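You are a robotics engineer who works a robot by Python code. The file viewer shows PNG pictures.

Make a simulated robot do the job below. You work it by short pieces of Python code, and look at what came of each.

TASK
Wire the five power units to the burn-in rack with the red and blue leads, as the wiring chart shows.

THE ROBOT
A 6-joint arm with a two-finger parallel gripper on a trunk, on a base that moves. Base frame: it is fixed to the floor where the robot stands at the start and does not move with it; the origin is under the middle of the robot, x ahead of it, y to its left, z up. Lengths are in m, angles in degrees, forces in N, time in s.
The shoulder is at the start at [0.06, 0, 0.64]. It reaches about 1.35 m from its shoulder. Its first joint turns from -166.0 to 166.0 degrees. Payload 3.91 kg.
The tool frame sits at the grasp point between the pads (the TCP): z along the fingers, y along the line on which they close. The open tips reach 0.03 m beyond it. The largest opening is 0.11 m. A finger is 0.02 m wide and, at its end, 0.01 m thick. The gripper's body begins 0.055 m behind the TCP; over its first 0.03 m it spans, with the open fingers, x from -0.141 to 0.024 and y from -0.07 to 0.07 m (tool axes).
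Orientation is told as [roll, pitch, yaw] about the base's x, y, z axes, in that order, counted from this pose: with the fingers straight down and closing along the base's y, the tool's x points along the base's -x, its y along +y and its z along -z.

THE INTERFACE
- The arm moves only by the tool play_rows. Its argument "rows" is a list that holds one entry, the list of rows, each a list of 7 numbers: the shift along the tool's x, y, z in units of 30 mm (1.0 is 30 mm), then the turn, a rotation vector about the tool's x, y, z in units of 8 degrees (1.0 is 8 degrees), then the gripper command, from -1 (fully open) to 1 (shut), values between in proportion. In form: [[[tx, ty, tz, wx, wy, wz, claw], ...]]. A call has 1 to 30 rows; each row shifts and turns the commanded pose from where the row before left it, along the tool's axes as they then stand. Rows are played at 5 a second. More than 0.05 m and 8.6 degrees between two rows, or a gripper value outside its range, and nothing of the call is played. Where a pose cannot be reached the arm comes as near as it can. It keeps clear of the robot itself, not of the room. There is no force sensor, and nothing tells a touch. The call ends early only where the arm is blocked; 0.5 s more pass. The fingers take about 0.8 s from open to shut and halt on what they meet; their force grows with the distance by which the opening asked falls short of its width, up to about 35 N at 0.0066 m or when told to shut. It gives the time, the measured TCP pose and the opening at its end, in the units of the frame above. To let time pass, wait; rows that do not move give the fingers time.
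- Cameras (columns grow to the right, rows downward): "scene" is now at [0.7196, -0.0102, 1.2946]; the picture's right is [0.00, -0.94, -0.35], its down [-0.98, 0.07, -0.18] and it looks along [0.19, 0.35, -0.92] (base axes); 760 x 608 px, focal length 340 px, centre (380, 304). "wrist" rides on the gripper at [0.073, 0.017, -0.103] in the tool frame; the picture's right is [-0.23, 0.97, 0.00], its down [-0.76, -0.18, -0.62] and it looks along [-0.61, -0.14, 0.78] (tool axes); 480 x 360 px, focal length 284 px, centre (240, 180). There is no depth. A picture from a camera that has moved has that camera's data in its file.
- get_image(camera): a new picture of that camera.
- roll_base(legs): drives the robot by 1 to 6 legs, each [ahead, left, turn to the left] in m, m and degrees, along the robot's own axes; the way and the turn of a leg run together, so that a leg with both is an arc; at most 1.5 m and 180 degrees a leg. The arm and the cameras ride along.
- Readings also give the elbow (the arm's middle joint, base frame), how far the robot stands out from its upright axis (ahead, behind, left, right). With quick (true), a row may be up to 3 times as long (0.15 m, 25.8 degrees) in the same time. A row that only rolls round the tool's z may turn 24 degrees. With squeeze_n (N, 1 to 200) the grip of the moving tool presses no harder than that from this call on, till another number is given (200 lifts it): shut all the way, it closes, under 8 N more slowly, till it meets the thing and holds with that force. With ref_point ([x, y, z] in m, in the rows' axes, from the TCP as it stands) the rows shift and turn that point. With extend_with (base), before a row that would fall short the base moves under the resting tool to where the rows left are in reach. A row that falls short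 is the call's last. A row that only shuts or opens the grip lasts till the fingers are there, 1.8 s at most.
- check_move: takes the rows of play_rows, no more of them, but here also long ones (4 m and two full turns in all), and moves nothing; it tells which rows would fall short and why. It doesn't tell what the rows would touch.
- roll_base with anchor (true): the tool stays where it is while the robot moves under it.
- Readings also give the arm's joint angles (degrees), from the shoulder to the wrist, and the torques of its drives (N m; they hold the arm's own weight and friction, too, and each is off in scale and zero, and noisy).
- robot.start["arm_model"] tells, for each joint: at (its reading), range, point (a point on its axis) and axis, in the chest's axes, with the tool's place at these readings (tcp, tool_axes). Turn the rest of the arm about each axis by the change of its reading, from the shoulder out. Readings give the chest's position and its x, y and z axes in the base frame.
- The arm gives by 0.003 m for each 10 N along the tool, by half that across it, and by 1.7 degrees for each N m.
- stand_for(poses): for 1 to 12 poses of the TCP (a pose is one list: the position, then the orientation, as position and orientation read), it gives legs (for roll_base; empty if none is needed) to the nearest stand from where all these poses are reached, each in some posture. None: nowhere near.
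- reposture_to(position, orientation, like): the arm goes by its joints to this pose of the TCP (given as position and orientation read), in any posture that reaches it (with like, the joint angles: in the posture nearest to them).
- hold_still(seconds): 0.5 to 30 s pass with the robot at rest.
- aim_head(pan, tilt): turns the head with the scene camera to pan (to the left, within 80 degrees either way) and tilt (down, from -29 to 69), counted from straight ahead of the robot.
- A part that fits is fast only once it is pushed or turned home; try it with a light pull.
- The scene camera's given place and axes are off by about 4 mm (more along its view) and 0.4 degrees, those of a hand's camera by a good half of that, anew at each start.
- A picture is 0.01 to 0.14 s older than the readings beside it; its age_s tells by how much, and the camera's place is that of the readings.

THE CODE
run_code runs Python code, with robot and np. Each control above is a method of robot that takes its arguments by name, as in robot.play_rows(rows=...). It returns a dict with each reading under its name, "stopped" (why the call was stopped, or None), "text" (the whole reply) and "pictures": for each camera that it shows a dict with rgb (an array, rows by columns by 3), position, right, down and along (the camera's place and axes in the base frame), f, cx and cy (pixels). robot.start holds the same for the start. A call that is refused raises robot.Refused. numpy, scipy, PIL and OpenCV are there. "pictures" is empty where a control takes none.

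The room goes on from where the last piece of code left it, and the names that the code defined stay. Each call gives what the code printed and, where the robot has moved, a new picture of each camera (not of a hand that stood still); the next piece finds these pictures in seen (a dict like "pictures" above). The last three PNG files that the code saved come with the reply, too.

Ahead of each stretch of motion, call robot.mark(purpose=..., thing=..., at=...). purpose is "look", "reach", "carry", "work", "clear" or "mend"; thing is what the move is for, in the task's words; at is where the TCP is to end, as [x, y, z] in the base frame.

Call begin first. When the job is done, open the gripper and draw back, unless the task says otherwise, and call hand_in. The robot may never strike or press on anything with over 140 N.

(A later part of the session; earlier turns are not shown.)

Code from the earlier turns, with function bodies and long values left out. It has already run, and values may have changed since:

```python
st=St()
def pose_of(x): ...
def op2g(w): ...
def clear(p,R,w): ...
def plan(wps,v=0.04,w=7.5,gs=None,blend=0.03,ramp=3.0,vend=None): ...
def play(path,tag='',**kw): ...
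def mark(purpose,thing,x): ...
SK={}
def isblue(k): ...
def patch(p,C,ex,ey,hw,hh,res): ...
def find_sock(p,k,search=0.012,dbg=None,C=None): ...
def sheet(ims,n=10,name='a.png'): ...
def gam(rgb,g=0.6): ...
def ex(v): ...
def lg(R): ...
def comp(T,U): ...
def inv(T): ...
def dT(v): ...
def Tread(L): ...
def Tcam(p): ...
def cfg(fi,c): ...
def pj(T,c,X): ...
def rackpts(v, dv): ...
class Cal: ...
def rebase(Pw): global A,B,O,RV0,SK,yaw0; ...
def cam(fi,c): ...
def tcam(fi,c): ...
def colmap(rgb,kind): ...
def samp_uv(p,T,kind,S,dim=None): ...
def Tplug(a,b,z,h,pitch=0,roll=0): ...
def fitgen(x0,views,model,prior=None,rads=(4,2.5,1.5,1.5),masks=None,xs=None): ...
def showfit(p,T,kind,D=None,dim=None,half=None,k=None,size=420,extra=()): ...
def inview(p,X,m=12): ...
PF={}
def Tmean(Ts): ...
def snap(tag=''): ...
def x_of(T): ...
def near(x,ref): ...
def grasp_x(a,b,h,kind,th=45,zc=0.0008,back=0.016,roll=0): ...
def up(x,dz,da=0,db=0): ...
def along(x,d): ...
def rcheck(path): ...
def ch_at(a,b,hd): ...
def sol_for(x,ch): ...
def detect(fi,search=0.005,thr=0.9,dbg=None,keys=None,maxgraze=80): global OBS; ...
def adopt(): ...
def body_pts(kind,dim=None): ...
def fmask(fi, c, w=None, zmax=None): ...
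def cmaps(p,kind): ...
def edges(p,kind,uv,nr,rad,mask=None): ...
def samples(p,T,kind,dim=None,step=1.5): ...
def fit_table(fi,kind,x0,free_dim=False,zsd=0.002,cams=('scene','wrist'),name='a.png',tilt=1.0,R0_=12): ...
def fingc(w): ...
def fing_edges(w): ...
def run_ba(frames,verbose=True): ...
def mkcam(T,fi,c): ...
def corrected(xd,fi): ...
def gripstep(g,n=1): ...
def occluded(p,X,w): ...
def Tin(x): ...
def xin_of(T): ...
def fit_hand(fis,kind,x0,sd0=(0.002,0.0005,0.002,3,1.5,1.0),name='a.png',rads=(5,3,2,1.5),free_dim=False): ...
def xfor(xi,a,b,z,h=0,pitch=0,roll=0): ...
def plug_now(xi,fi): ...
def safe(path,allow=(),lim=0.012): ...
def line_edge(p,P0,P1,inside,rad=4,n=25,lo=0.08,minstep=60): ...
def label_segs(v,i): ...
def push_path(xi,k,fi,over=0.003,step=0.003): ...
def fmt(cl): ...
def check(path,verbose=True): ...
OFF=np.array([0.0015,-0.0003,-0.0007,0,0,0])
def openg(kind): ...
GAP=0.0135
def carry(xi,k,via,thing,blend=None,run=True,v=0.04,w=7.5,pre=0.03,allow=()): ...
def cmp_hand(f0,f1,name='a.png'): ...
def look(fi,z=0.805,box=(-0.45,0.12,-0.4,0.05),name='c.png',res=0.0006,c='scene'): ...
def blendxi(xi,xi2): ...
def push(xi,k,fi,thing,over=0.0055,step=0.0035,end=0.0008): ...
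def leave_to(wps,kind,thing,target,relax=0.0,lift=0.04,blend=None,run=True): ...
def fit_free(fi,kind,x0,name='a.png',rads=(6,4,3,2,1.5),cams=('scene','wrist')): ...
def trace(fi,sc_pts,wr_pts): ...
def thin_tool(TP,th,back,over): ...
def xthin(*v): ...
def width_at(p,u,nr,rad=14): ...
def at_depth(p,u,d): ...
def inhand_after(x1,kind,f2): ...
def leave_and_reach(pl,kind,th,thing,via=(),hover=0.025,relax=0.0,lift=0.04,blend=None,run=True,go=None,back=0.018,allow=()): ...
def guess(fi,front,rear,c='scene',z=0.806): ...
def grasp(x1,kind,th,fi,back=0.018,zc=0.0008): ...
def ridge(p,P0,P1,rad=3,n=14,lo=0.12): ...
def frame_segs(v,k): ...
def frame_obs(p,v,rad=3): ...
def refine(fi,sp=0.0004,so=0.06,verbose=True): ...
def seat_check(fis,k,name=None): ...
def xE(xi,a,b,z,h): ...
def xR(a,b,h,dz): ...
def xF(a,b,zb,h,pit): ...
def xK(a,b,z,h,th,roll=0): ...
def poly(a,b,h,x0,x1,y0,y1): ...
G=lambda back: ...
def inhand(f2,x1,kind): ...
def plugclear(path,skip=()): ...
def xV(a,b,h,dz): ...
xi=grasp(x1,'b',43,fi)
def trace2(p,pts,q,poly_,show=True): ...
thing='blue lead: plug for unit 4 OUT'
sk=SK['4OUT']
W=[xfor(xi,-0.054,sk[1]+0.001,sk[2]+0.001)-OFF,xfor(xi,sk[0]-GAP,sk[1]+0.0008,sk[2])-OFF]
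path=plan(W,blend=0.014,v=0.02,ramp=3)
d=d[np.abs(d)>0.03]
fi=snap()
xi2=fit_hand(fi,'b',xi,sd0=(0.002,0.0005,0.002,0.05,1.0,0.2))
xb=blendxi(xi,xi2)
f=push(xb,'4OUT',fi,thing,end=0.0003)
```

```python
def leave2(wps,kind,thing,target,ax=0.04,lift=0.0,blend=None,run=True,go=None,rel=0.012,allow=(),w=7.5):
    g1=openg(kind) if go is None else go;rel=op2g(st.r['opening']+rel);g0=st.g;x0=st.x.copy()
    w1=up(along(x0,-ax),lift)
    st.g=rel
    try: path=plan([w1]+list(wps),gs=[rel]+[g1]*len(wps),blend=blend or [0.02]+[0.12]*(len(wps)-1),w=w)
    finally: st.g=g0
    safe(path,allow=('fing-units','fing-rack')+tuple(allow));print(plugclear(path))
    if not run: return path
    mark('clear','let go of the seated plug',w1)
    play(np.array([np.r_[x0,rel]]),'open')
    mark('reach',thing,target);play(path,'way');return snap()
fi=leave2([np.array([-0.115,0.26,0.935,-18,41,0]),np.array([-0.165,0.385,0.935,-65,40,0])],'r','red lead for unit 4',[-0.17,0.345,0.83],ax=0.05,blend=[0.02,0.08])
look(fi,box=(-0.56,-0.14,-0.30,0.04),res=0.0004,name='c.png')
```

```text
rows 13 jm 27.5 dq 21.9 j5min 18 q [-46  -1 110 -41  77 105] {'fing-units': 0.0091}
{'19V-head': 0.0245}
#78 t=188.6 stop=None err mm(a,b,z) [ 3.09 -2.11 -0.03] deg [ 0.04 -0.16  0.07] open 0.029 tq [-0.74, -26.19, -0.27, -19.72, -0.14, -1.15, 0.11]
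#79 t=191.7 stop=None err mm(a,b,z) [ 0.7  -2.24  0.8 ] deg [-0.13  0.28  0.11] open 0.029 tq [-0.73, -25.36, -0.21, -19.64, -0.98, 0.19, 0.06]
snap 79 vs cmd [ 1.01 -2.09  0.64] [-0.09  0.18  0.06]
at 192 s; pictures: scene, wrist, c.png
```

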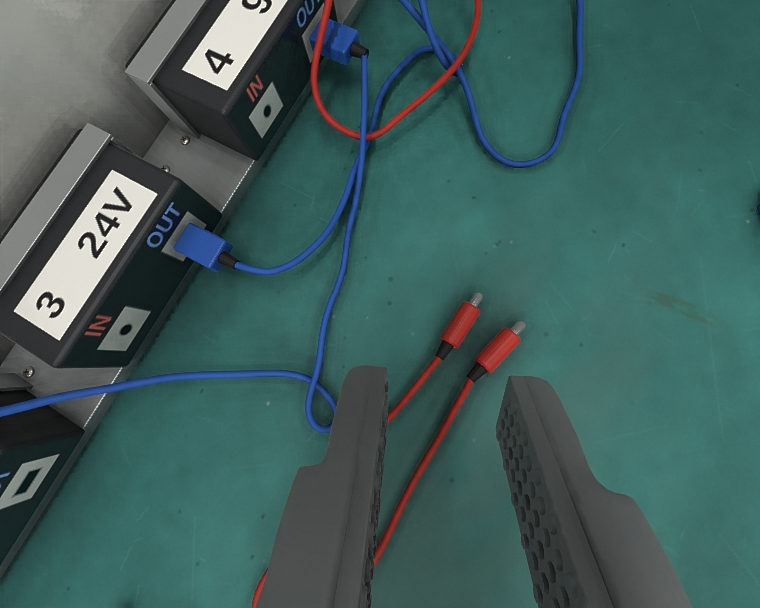

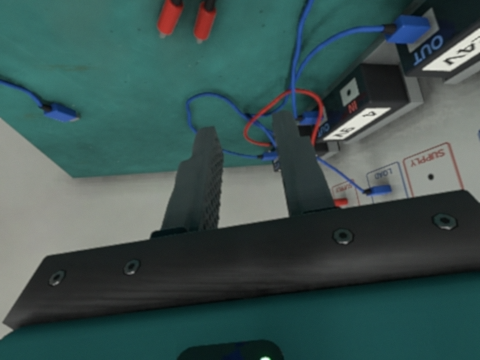

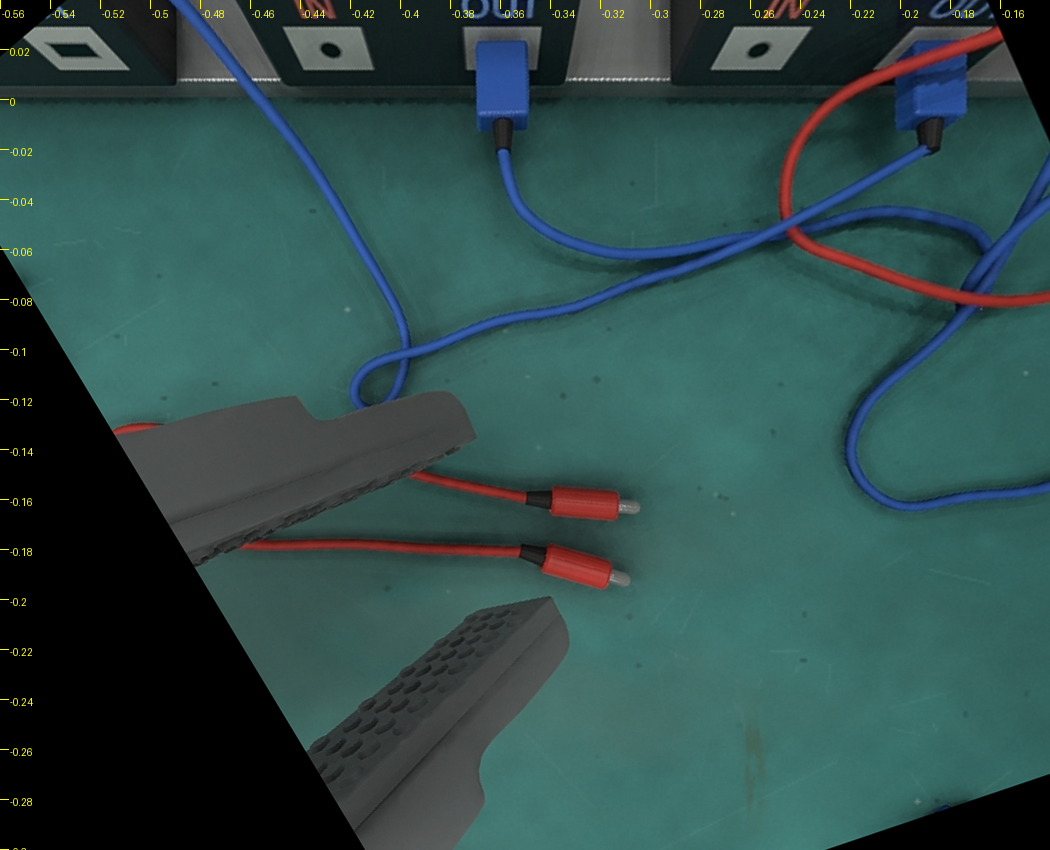

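```python
r1=fit_table(fi,'r',guess(fi,(471,307),(450,343),z=0.808),R0_=6,name=None);r2=fit_table(fi,'r',guess(fi,(513,334),(481,367),z=0.808),R0_=6,name=None)
def hover_to(pl,kind,th,thing,op=None,hover=0.025,via=(),back=0.018,allow=(),blend=None):
    g1=openg(kind) if op is None else op2g(op)
    xg=near(grasp_x(pl[0],pl[1],pl[2],kind,th,back=back),via[-1][3] if len(via) else st.x[3])-OFF;xp=up(xg,hover)
    path=plan(list(via)+[up(xp,0.02),xp],gs=[g1]*(len(via)+2),blend=blend or [0.1]*len(via)+[0.025]);safe(path,allow=allow);print(plugclear(path))
    mark('reach',thing,xg);play(path,'pre');return snap()
fi=hover_to(r1[[0,1,3]],'r',40,'red lead for unit 4',op=0.018)
x1=fit_table(fi,'r',r1[[0,1,3]],R0_=8);x2=fit_table(fi,'r',r2[[0,1,3]],R0_=8,name=None)
```

```text
plug a,b,z [-0.1621  0.3141  0.8065] h,pitch,roll [-94.9   0.6   0. ] dim  sd [0.06 0.08 0.17] [0.23 0.75 0.01] e 0.06 [84, 53]
plug a,b,z [-0.1896  0.3176  0.8065] h,pitch,roll [-105.8    0.7   -0. ] dim  sd [0.06 0.08 0.16] [0.22 0.7  0.01] e 0.05 [86, 51]
rows 8 jm 29.1 dq 4.9 j5min 77 q [-41   7 111 -35  85 128] {}
{}
#80 t=193.8 stop=None err mm(a,b,z) [ 0.99 -0.89 -0.53] deg [0.21 0.06 0.11] open 0.0178 tq [-0.07, -30.81, -0.03, -18.89, -0.95, 0.55, 0.05]
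snap 80 vs cmd [ 1.25 -1.4  -1.26] [ 0.06 -0.    0.07]
plug a,b,z [-0.162   0.3147  0.8064] h,pitch,roll [-94.6   1.1  -0. ] dim  sd [0.03 0.05 0.11] [0.12 0.56 0.01] e 0.09 [151, 62]
plug a,b,z [-0.1897  0.3182  0.8064] h,pitch,roll [-105.9    0.6   -0. ] dim  sd [0.06 0.06 0.1 ] [0.23 0.65 0.01] e 0.10 [21, 59]
at 194 s; pictures: scene, wrist, a.png
```

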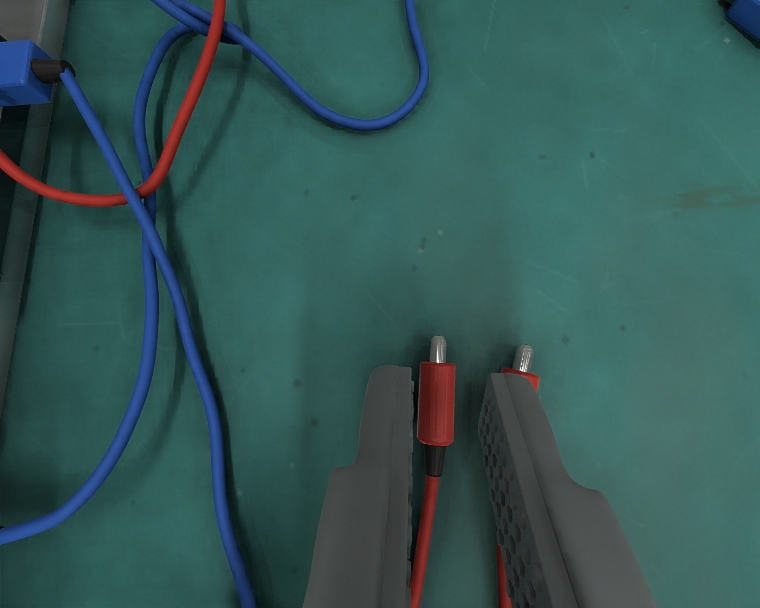

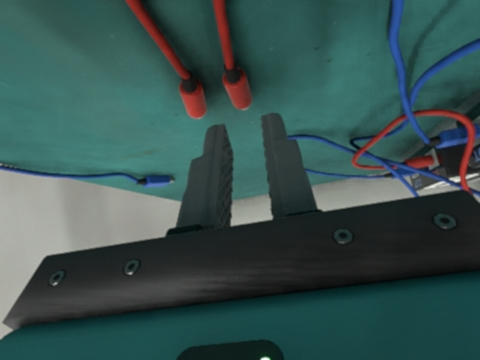

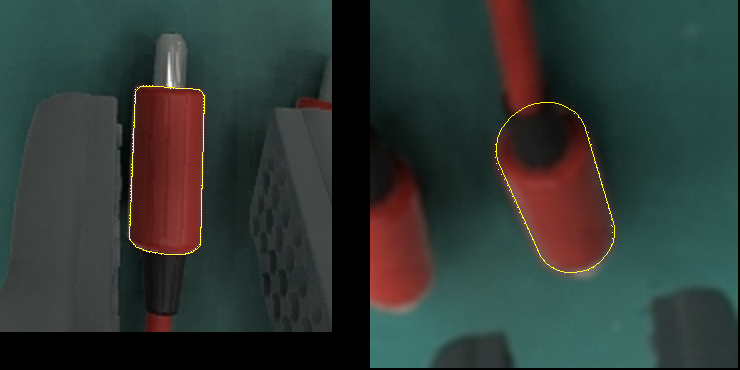

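```python
xi=grasp(x1,'r',40,fi)
thing='red lead: plug for unit 4 IN'
W=[xfor(xi,-0.158,.315,.85,-90),xfor(xi,-0.10,.29,.905,-35),xfor(xi,-0.036,.2715,.872,0)-OFF]
path=plan(W,blend=[0.025,0.05],ramp=3.5);safe(path,allow=('fing-table',));print(plugclear(path));rcheck(path)
mark('carry',thing,xfor(xi,*SK['4IN']))
play(path,'hover');fi=snap()
```

```text
rows 6 jm 30.5 dq 0.8 j5min 83 q [-41   8 112 -35  83 129] {'fing-table': 0.0017}
#81 t=195.4 stop=None err mm(a,b,z) [ 1.6  -1.03 -0.2 ] deg [ 0.07  0.07 -0.12] open 0.0104 tq [-0.12, -31.36, -0.11, -18.52, -0.87, 0.51, 0.06]
snap 81 vs cmd [ 1.58 -1.02  0.13] [ 0.04  0.05 -0.13]
in hand mm [-6.81  0.01 38.72] tilt,yaw,roll [40.  0.  0.] sd [0.06 0.04 0.06] [0.05 0.13 0.01] e 0.21 [122, 40] 
expected [-7.   0.  38.7]
rows 17 jm 29.0 dq 14.4 j5min 26 q [-22  -4 118  -5  26   8] {'fing-table': 0.007}
{}
every row is in reach
#82 t=199.5 stop=None err mm(a,b,z) [-0.74 -1.76 -1.27] deg [-0.31 -0.29  0.03] open 0.0104 tq [0.25, -22.11, -0.16, -20.57, -0.21, -1.0, 0.15]
snap 82 vs cmd [-0.24 -1.72 -0.97] [-0.25 -0.32  0.06]
at 200 s; pictures: scene, wrist, b.png
```

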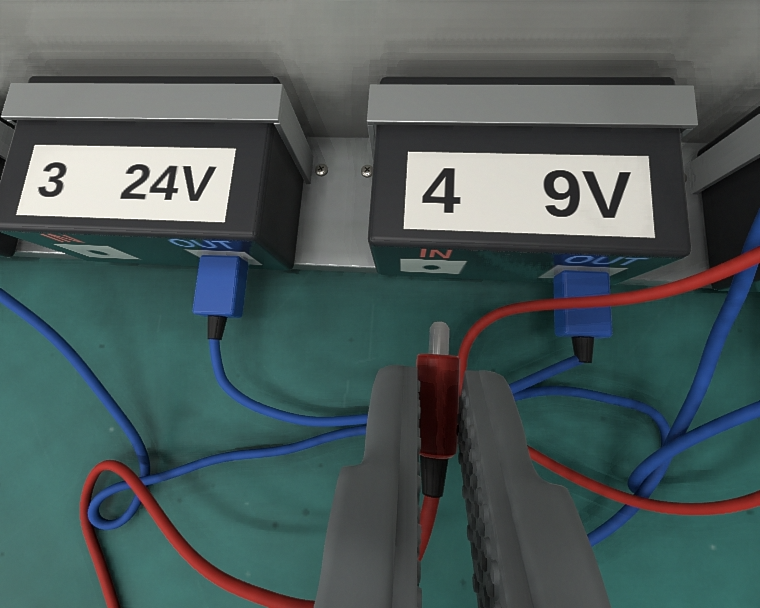

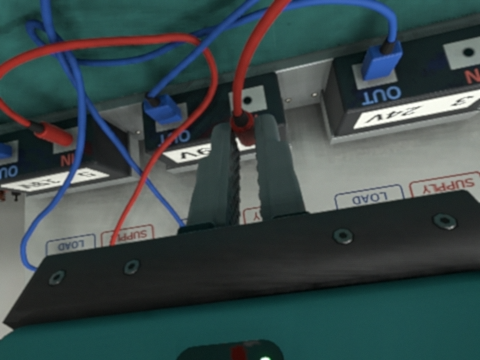

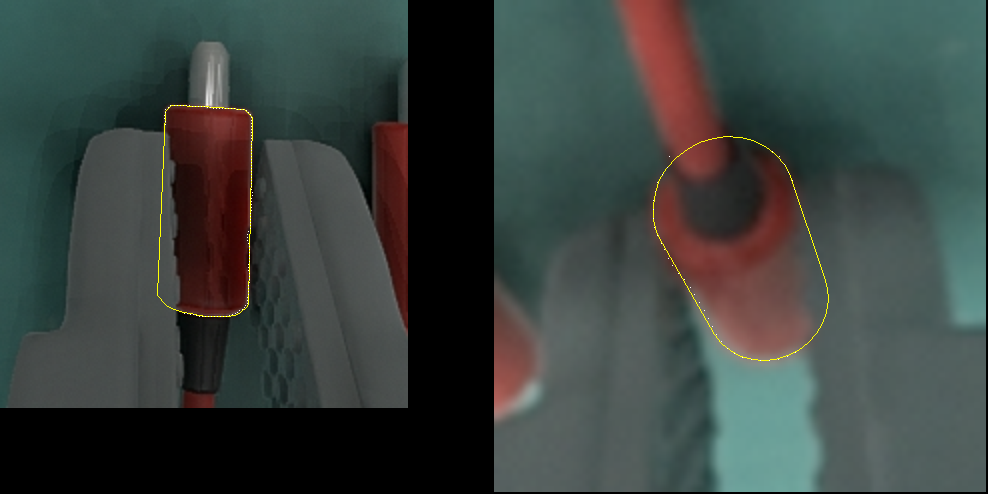

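```python
def mouth(xi,k,via,kind,v=0.02,blend=0.01,db=0.0008,allow=()):
    sk=SK[k]
    W=[xfor(xi,*p)-OFF for p in via]+[xfor(xi,sk[0]-GAP,sk[1]+db,sk[2])-OFF]
    path=plan(W,blend=blend,v=v,ramp=3);safe(path,allow=allow);print(plugclear(path))
    d=np.diff(st.Q[:,0]);d=d[np.abs(d)>0.03]
    if len(d): st.j1dir=np.sign(d[-1])
    play(path,'mouth');fi=snap();refine(fi)
    xi2=fit_hand(fi,kind,xi,sd0=(0.002,0.0005,0.002,0.05,1.0,0.2) if kind=='b' else (0.002,0.0005,0.002,2,1.5,0.2))
    print('plug vs socket',np.round((plug_now(xi2,fi)[:3]-sk)*1e3,2),np.round(plug_now(xi2,fi)[3:],1),'j1dir',st.j1dir)
    return fi,xi2
fi,xi2=mouth(xi,'4IN',[(-0.030,.283,.862,0),(-0.023,.282,.834,0)],'r')
```

```text
rows 6 jm 28.1 dq 1.6 j5min 22 q [-22   0 118  -6  22   8] {'fing-units': 0.0182}
{}
#83 t=201.5 stop=None err mm(a,b,z) [ 0.75  0.17 -1.62] deg [ 0.23 -0.09  0.08] open 0.0104 tq [-0.03, -25.23, -0.2, -20.25, -0.18, -1.14, 0.09]
snap 83 vs cmd [ 1.31 -0.48 -1.34] [ 0.23 -0.16  0.04]
refine [] labels 5 frames 0 shift [0.28 0.17 0.12] sd [0.11 0.11 0.16] px - 0.1 vs cmd [ 1.59 -0.31 -1.22]
in hand mm [-7.    0.13 38.33] tilt,yaw,roll [38.2 -0.4 -0. ] sd [0.08 0.04 0.15] [0.55 0.16 0.01] e 0.21 [119, 42] 
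plug vs socket [-13.44   1.04  -0.01] [-0.4  2.   0.3] j1dir 1.0
at 201 s; pictures: scene, wrist, a.png
```

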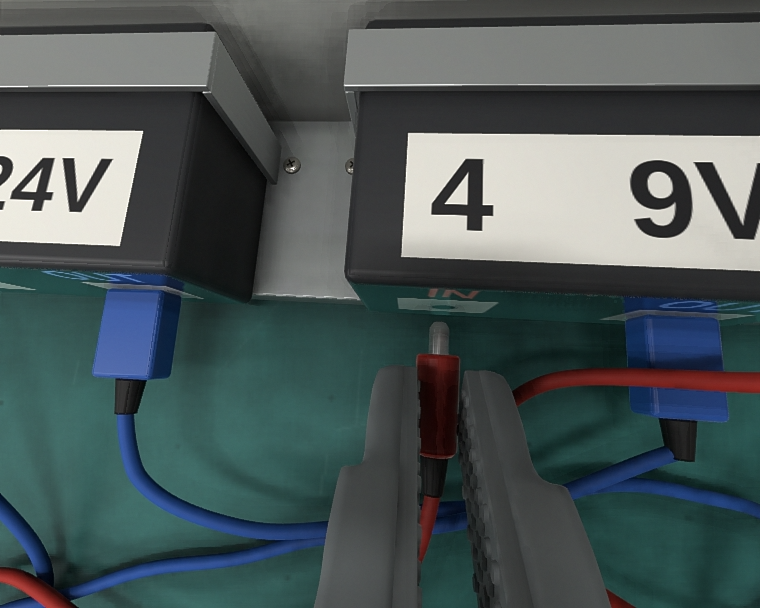

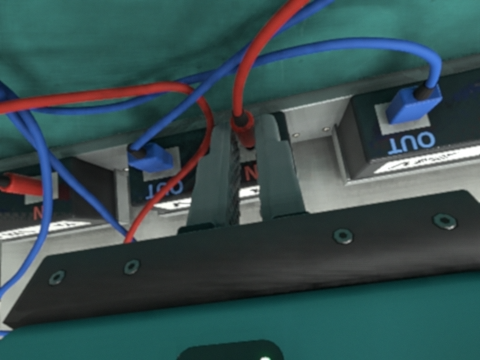

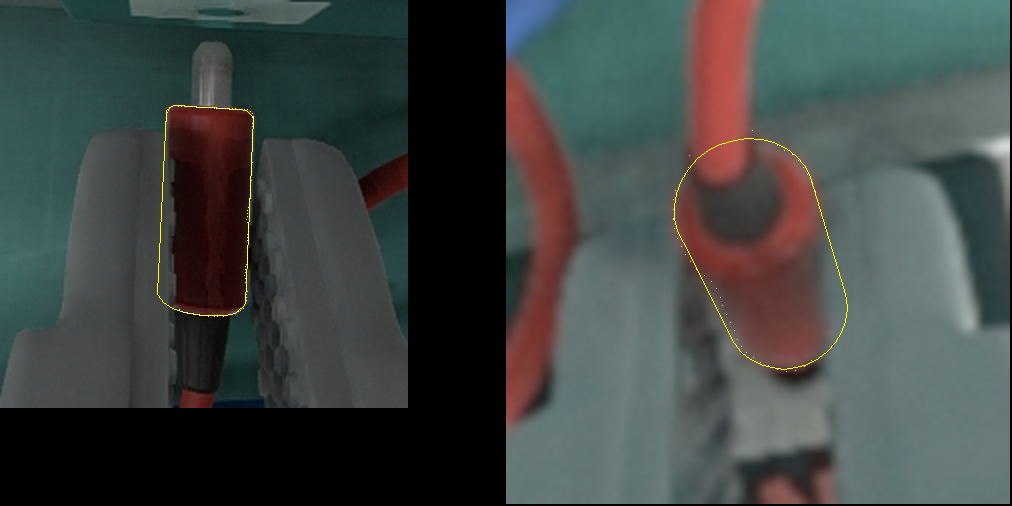

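```python
xb=blendxi(xi,xi2)
f=push(xb,'4IN',fi,thing,end=0.0003);cmp_hand(fi,f)
```

```text
rows 10 jm 29.1 dq 1.6 j5min 23 q [-22   2 116  -5  23   7] {'fing-units': -0.0011}
#84 t=203.8 stop=None err mm(a,b,z) [ 1.32  0.03 -0.49] deg [-0.07  0.24 -0.14] open 0.0104 tq [0.21, -27.9, -0.41, -20.9, 0.27, -0.95, -0.31]
snap 84 vs cmd [ 1.39 -0.47 -0.84] [-0.03  0.14 -0.13]
refine [] labels 4 frames 0 shift [ 0.41  0.22 -0.01] sd [0.1  0.12 0.19] px - 0.1 vs cmd [ 1.8  -0.26 -0.85]
seat [ 0.51 -0.13  0.22] [-0.2 -0.3 -0.2]
at 204 s; pictures: scene, wrist, a.png
```

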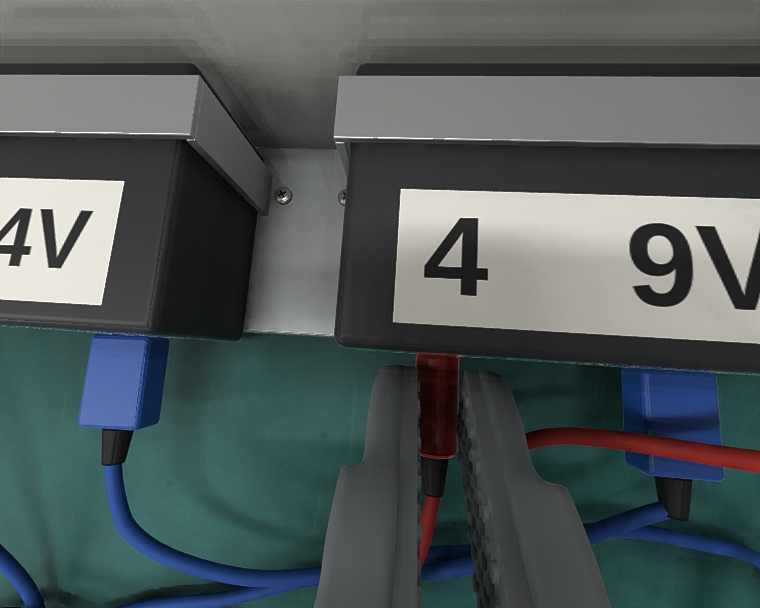

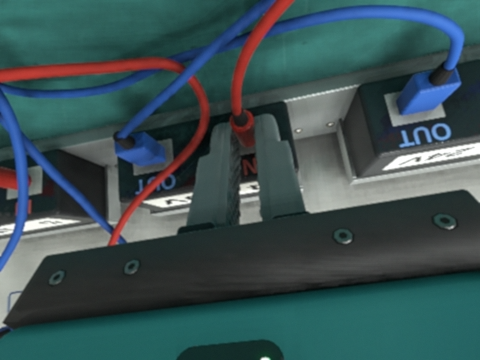

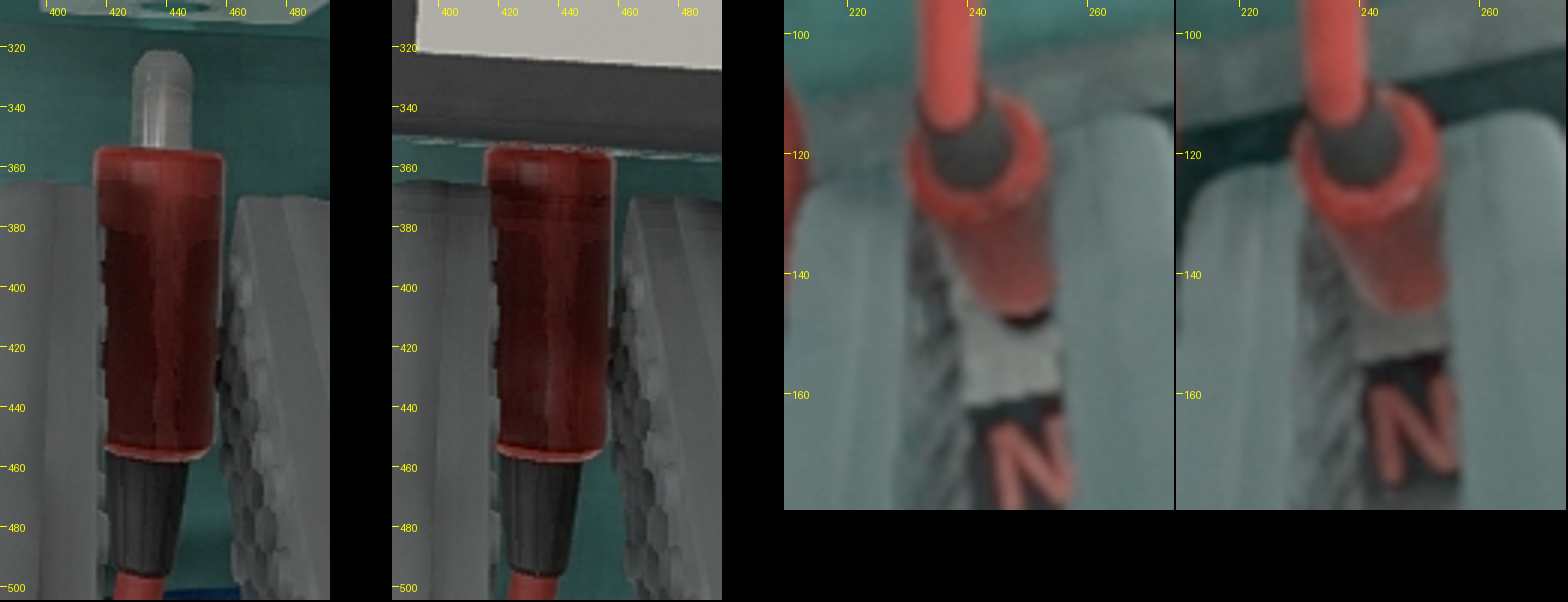

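```python
fi=leave2([np.array([-0.12,0.30,0.925,-15,40,0]),np.array([-0.22,0.38,0.94,-55,40,0])],'r','red lead for unit 4: its other plug',[-0.2,0.35,0.83],ax=0.045,blend=[0.02,0.08])
look(fi,box=(-0.62,-0.14,-0.38,0.04),res=0.0005,name='c.png')
```

```text
rows 13 jm 27.5 dq 17.7 j5min 24 q [-49  -8 117 -42  72  99] {'fing-units': 0.0077}
{'19V-head': 0.0266}
#85 t=204.3 stop=None err mm(a,b,z) [ 0.92 -2.06  0.81] deg [-0.07  0.24 -0.14] open 0.0224 tq [-0.38, -26.48, -0.18, -20.1, -0.25, -1.11, 0.06]
#86 t=207.3 stop=None err mm(a,b,z) [ 1.21 -1.48  0.6 ] deg [-0.29 -0.11  0.1 ] open 0.0274 tq [-0.27, -16.4, -0.37, -19.92, -0.99, 0.13, 0.01]
snap 86 vs cmd [ 0.92 -1.57  0.84] [-0.26 -0.09  0.04]
at 207 s; pictures: scene, wrist, c.png
```

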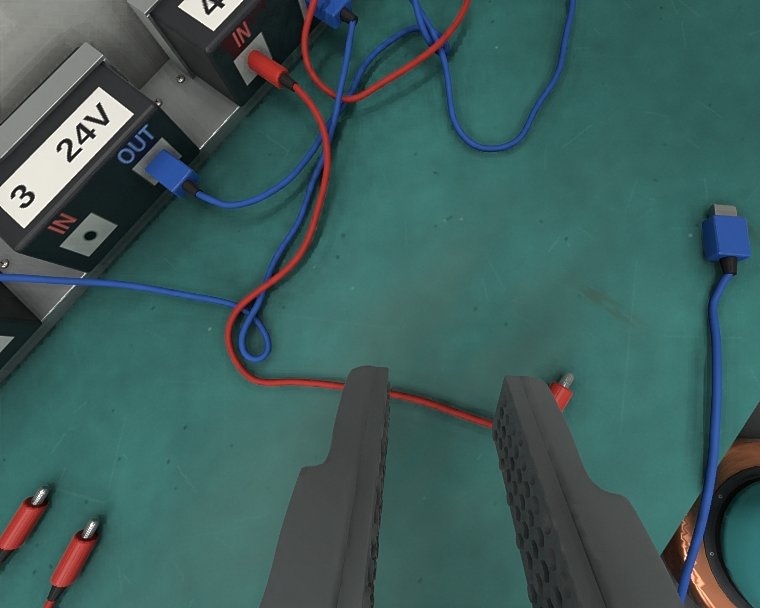

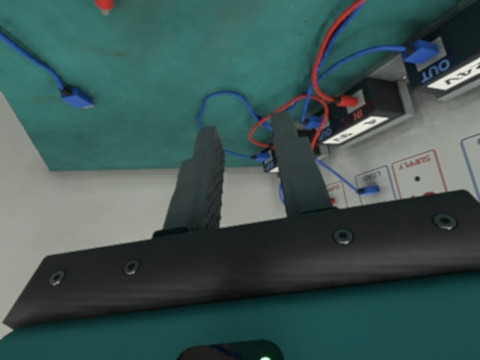

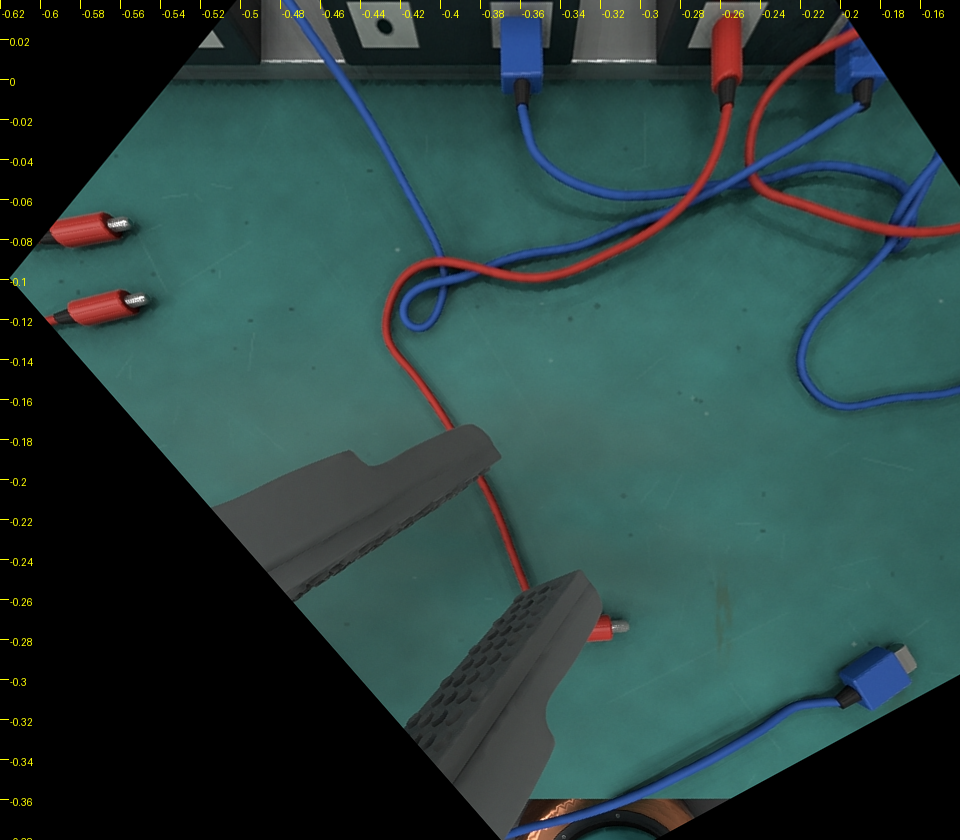

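```python
g=guess(fi,(565,390),(555,408),z=0.807);print(g)
fi=hover_to((g[0],g[1],-86),'r',40,'red lead for unit 4: its other plug')
x1=fit_table(fi,'r',(g[0],g[1],-86))
```

```text
(np.float64(-0.27482800518622724), np.float64(0.31606838132106974), np.float64(-83.98410532408101))
rows 8 jm 23.6 dq 5.9 j5min 73 q [-47  -5 123 -36  82 126] {}
{}
#87 t=209.3 stop=None err mm(a,b,z) [ 3.1  -1.73 -1.63] deg [-0.19 -0.17  0.19] open 0.0274 tq [-0.57, -18.79, 0.05, -18.53, -0.82, 0.49, 0.03]
snap 87 vs cmd [ 2.42 -1.35 -1.04] [-0.25 -0.23  0.15]
plug a,b,z [-0.2727  0.3156  0.8061] h,pitch,roll [-85.8   0.6  -0. ] dim  sd [0.03 0.06 0.11] [0.12 0.66 0.01] e 0.08 [150, 59]
at 209 s; pictures: scene, wrist, a.png
```

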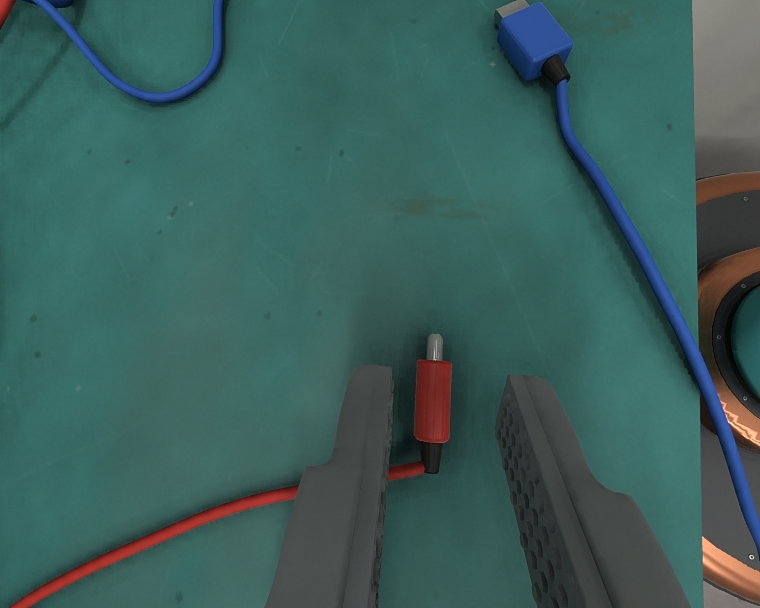

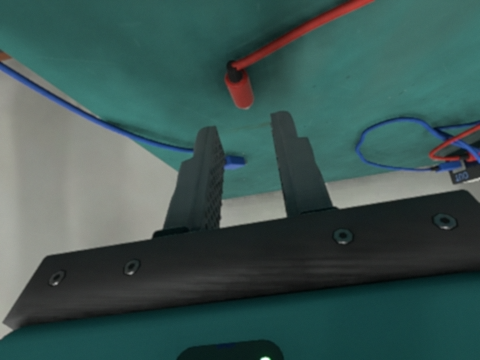

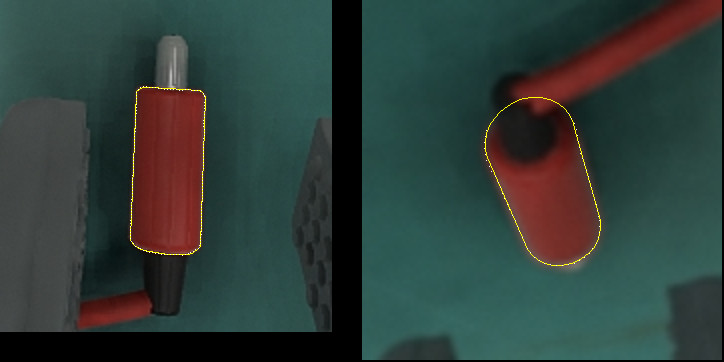

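```python
xi=grasp(x1,'r',40,fi)
thing='red lead: plug for supply S4'
via=[(-0.272,.305,.86,-82),(-0.245,.235,.975,-55),(-0.07,.25,.985,-8)]
path=carry(xi,'S4',via,thing,run=False);print(plugclear(path));rcheck(path)
fi=carry(xi,'S4',via,thing)
xi2=fit_hand(fi,'r',xi,sd0=(0.002,0.0005,0.002,2,1.5,0.2))
```

```text
rows 6 jm 22.0 dq 0.9 j5min 80 q [-47  -3 125 -36  80 128] {'fing-table': 0.0012}
#88 t=211.0 stop=None err mm(a,b,z) [ 0.39 -0.61  0.29] deg [ 0.04 -0.06  0.01] open 0.0105 tq [-0.79, -18.67, -0.4, -18.38, -0.78, 0.59, 0.12]
snap 88 vs cmd [ 1.1  -1.42 -0.05] [-0.09 -0.11  0.06]
in hand mm [-7.04  0.17 38.46] tilt,yaw,roll [39.8 -0.2 -0. ] sd [0.06 0.04 0.08] [0.05 0.14 0.01] e 0.32 [121, 38] 
expected [-7.   0.  38.3]
rows 19 jm 22.2 dq 12.0 j5min 33 q [-22   4 103  -3  33   5] {'head-rack': 0.0238, 'head-foot': 0.0245, 'fing-table': 0.0064, 'fing-rack': 0.0178}
{}
every row is in reach
rows 19 jm 22.2 dq 12.0 j5min 33 q [-22   4 103  -3  33   5] {'head-rack': 0.0238, 'head-foot': 0.0245, 'fing-table': 0.0064, 'fing-rack': 0.0178}
#89 t=215.2 stop=None err mm(a,b,z) [ 0.35 -0.12 -0.34] deg [-0.15 -0.17  0.24] open 0.0104 tq [-0.3, -31.33, -0.27, -20.83, -0.1, -1.11, 0.12]
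snap 89 vs cmd [ 1.94 -0.76  0.04] [-0.1  -0.21  0.2 ]
refine ['w12V'] labels 5 frames 12 shift [ 0.06 -0.01 -0.36] sd [0.11 0.1  0.1 ] px 0.18 0.14 vs cmd [ 2.   -0.77 -0.32]
plug vs socket [-12.88  -0.49   0.52] [ 0.1  0.3 -0.2] j1dir 1.0
in hand mm [-6.98  0.12 38.3 ] tilt,yaw,roll [39.6 -0.2  0. ] sd [0.1  0.04 0.09] [0.52 0.16 0.01] e 0.24 [121, 40]
at 215 s; pictures: scene, wrist, b.png, a.png
```

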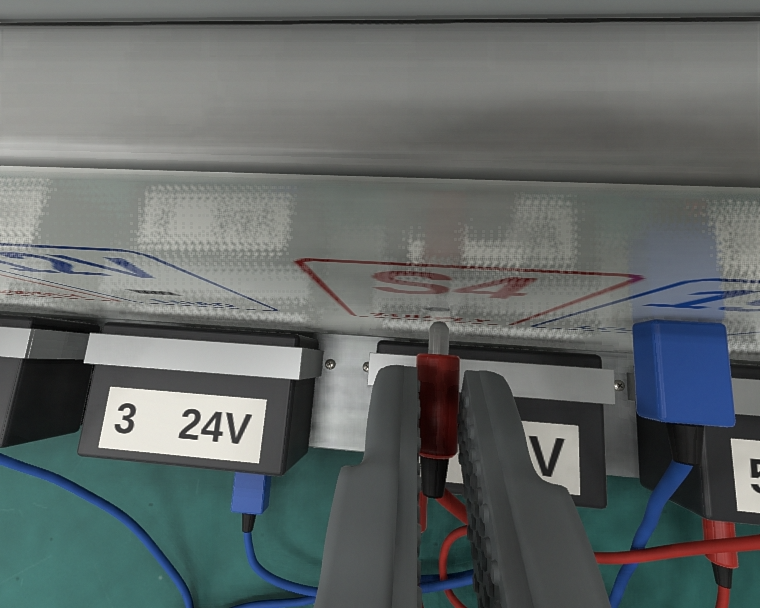

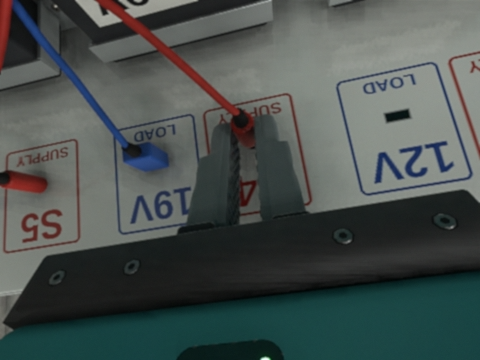

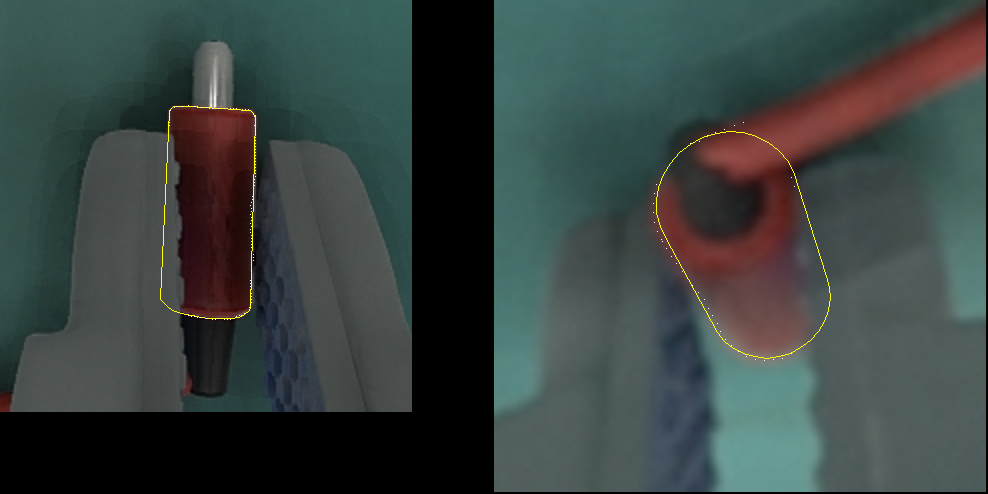

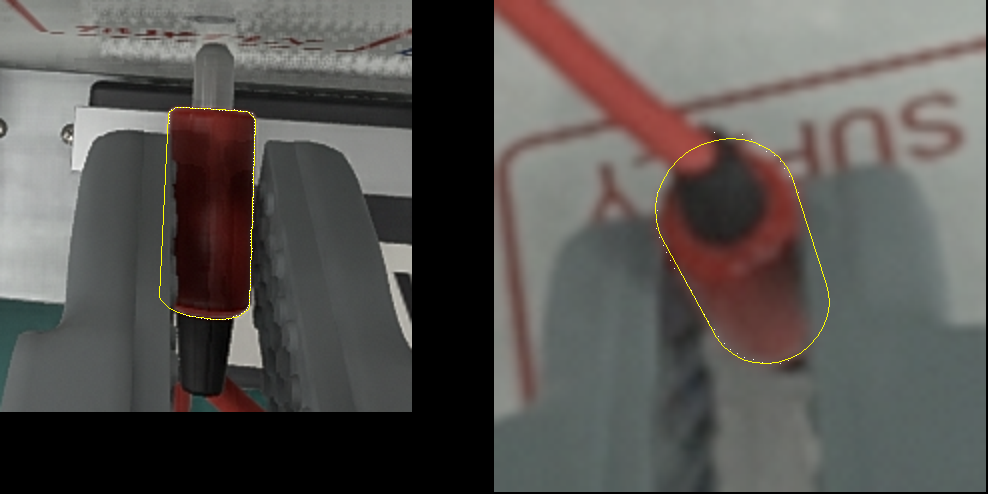

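```python
xb=blendxi(xi,xi2)
f=push(xb,'S4',fi,thing,end=0.0003);cmp_hand(fi,f)
```

```text
j1 slack added 1.0 -0.024
rows 10 jm 44.3 dq 0.6 j5min 34 q [-22   6 101  -3  34   5] {'head-rack': 0.0199, 'head-chart': 0.0165, 'head-foot': 0.0167, 'fing-rack': -0.0012}
#90 t=217.5 stop=None err mm(a,b,z) [ 0.6  -0.03  0.27] deg [ 0.06  0.33 -0.12] open 0.0106 tq [-2.37, -29.59, -0.06, -21.94, 0.26, -1.46, -0.03]
snap 90 vs cmd [ 1.39 -0.75  0.33] [ 0.09  0.25 -0.15]
refine ['w12V'] labels 5 frames 12 shift [ 0.18  0.04 -0.35] sd [0.11 0.1  0.08] px 0.25 0.12 vs cmd [ 1.57 -0.7  -0.02]
seat [0.08 0.27 0.05] [-0.4 -0.5  0.2]
at 218 s; pictures: scene, wrist, a.png
```

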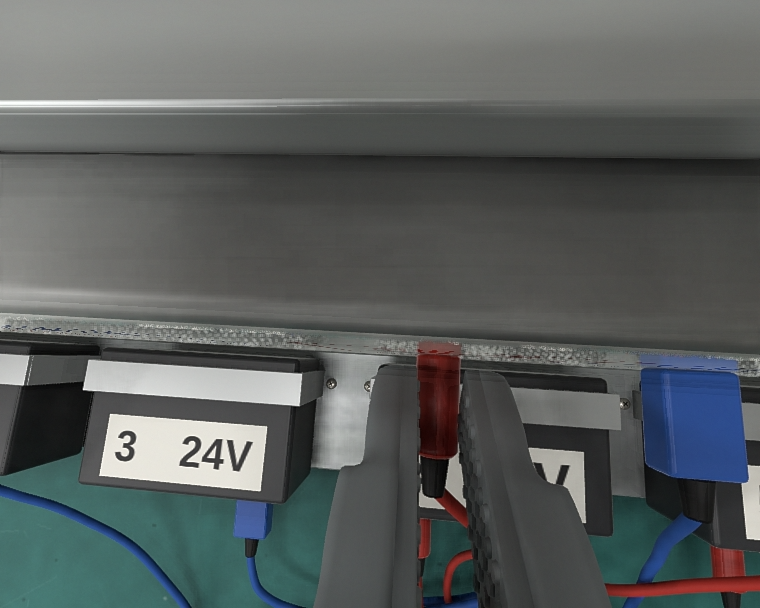

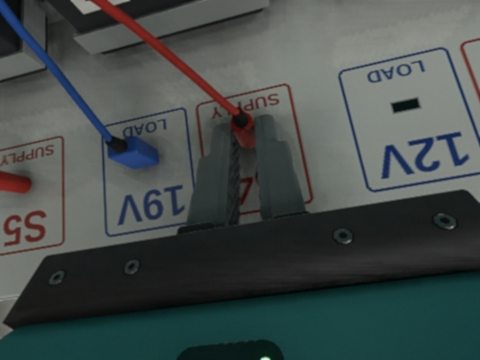

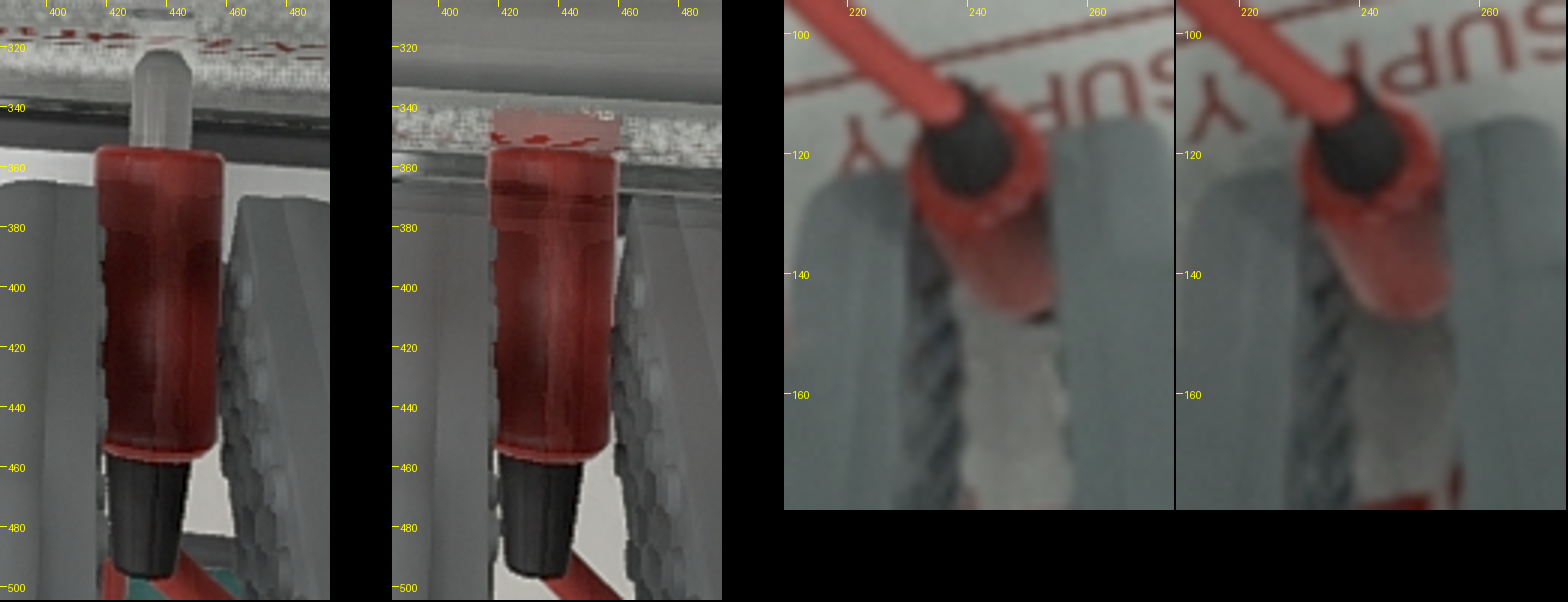

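```python
def leave3(pl,kind,th,thing,via=(),op=None,ax=0.035,hover=0.025,run=True,allow=(),blend=None,back=0.018,w=7.5):
    xg=grasp_x(pl[0],pl[1],pl[2],kind,th,back=back)-OFF;xp=up(xg,hover)
    return leave2([np.array(v,float) for v in via]+[up(xp,0.025),xp],kind,thing,xg,ax=ax,blend=blend or [0.02]+[0.12]*len(via)+[0.03],run=run,go=None if op is None else op2g(op),allow=allow,w=w)
pl=PF['Re1'][[0,1,3]]
args=(pl,'r',40,'red lead for unit 1');kw=dict(via=[[-0.085,0.42,0.99,-30,40,0],[-0.09,0.58,0.95,-70,40,0]],op=0.025)
path=leave3(*args,run=False,**kw);rcheck(path)
print(fmt(clear(*pose_of(grasp_x(*pl,'r',40,back=0.018)),0.025)))
```

```text
rows 17 jm 23.5 dq 16.4 j5min 34 q [-57  22  90 -34  90 125] {'head-foot': 0.0226, 'fing-rack': 0.0079}
{}
every row is in reach
{'body-units': 0.019, 'fing-table': 0.0003}
at 218 s; pictures: scene, wrist
```

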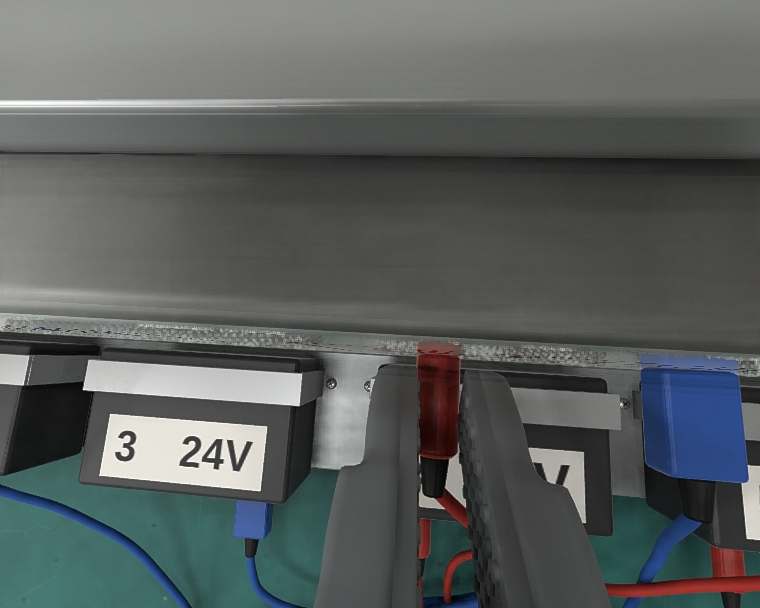

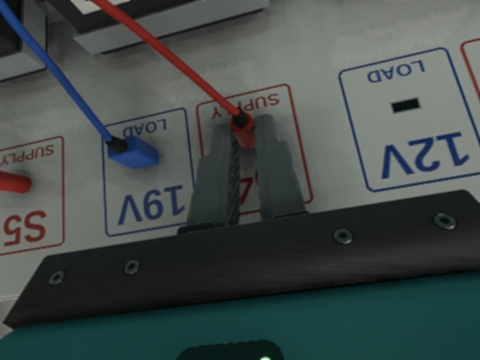

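```python
fi=leave3(*args,**kw)
x1=fit_table(fi,'r',pl)
```

```text
rows 17 jm 23.5 dq 16.4 j5min 34 q [-57  22  90 -34  90 125] {'head-foot': 0.0226, 'fing-rack': 0.0079}
{}
#91 t=218.2 stop=None err mm(a,b,z) [2.03 0.75 0.17] deg [0.06 0.23 0.38] open 0.0228 tq [-0.58, -31.71, -0.04, -21.39, -0.07, -0.94, 0.03]
#92 t=222.2 stop=None err mm(a,b,z) [ 0.64  0.14 -0.23] deg [0.   0.   0.35] open 0.0246 tq [-0.26, -46.26, -0.29, -19.68, -0.82, 0.45, 0.08]
snap 92 vs cmd [ 0.67 -0.17  0.07] [-0.   -0.06  0.35]
plug a,b,z [-0.0741  0.5628  0.8063] h,pitch,roll [-79.6   1.8  -0. ] dim  sd [0.03 0.05 0.1 ] [0.12 0.52 0.01] e 0.11 [147, 60]
at 222 s; pictures: scene, wrist, a.png
```

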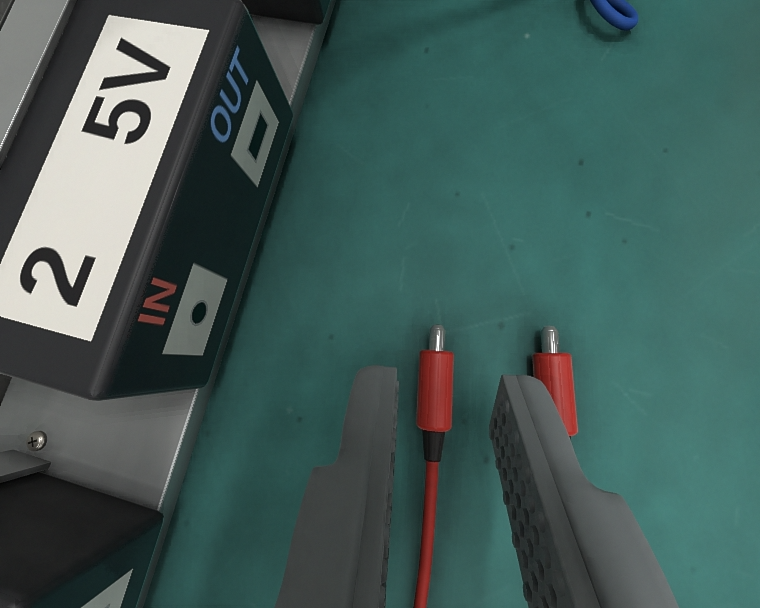

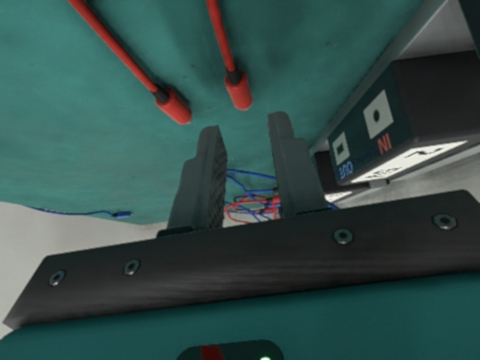

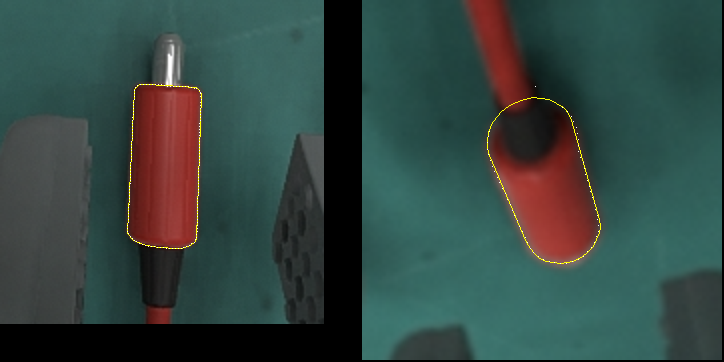

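```python
xi=grasp(x1,'r',40,fi)
thing='red lead: plug for supply S1'
via=[(-0.072,.575,.865,-72),(-0.02,.655,.928,-30)]
path=carry(xi,'S1',via,thing,run=False);print(plugclear(path));rcheck(path)
fi=carry(xi,'S1',via,thing)
xi2=fit_hand(fi,'r',xi,sd0=(0.002,0.0005,0.002,2,1.5,0.2))
```

```text
rows 6 jm 25.5 dq 0.8 j5min 88 q [-56  23  92 -35  88 126] {'body-units': 0.0199, 'fing-table': 0.0003}
#93 t=223.9 stop=None err mm(a,b,z) [ 1.14  0.8  -0.52] deg [-0.02  0.01  0.22] open 0.0104 tq [-0.53, -45.41, -0.31, -18.51, -0.83, 0.29, 0.1]
snap 93 vs cmd [ 0.95  0.5  -0.39] [-0.09 -0.09  0.22]
in hand mm [-8.61 -0.22 36.81] tilt,yaw,roll [40.1 -1.4 -0. ] sd [0.08 0.04 0.08] [0.05 0.15 0.01] e 0.30 [121, 40] 
expected [-8.3  0.  37.5]
rows 15 jm 27.4 dq 7.9 j5min 48 q [-56  20  83 -31  48  51] {'body-units': 0.0223, 'head-rack': 0.0216, 'fing-table': 0.0059, 'fing-rack': 0.0177}
{}
every row is in reach
rows 15 jm 27.4 dq 7.9 j5min 48 q [-56  20  83 -31  48  51] {'body-units': 0.0223, 'head-rack': 0.0216, 'fing-table': 0.0059, 'fing-rack': 0.0177}
#94 t=228.2 stop=None err mm(a,b,z) [ 0.55 -1.3  -0.13] deg [-0.15 -0.23  0.07] open 0.0104 tq [-0.02, -46.1, -0.06, -20.92, -0.66, -0.64, 0.04]
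snap 94 vs cmd [ 0.39 -0.64  0.16] [-0.15 -0.27  0.09]
refine ['wS2', 'w5V'] labels 1 frames 7 shift [-0.12  0.27  0.19] sd [0.2  0.12 0.13] px 0.26 0.05 vs cmd [ 0.28 -0.37  0.35]
plug vs socket [-14.62  -0.09   1.2 ] [ 0.1  0.3 -0.1] j1dir 1.0
in hand mm [-8.71 -0.09 36.54] tilt,yaw,roll [37.2 -0.2  0. ] sd [0.08 0.05 0.13] [0.54 0.17 0.01] e 0.28 [124, 40]
at 228 s; pictures: scene, wrist, b.png, a.png
```

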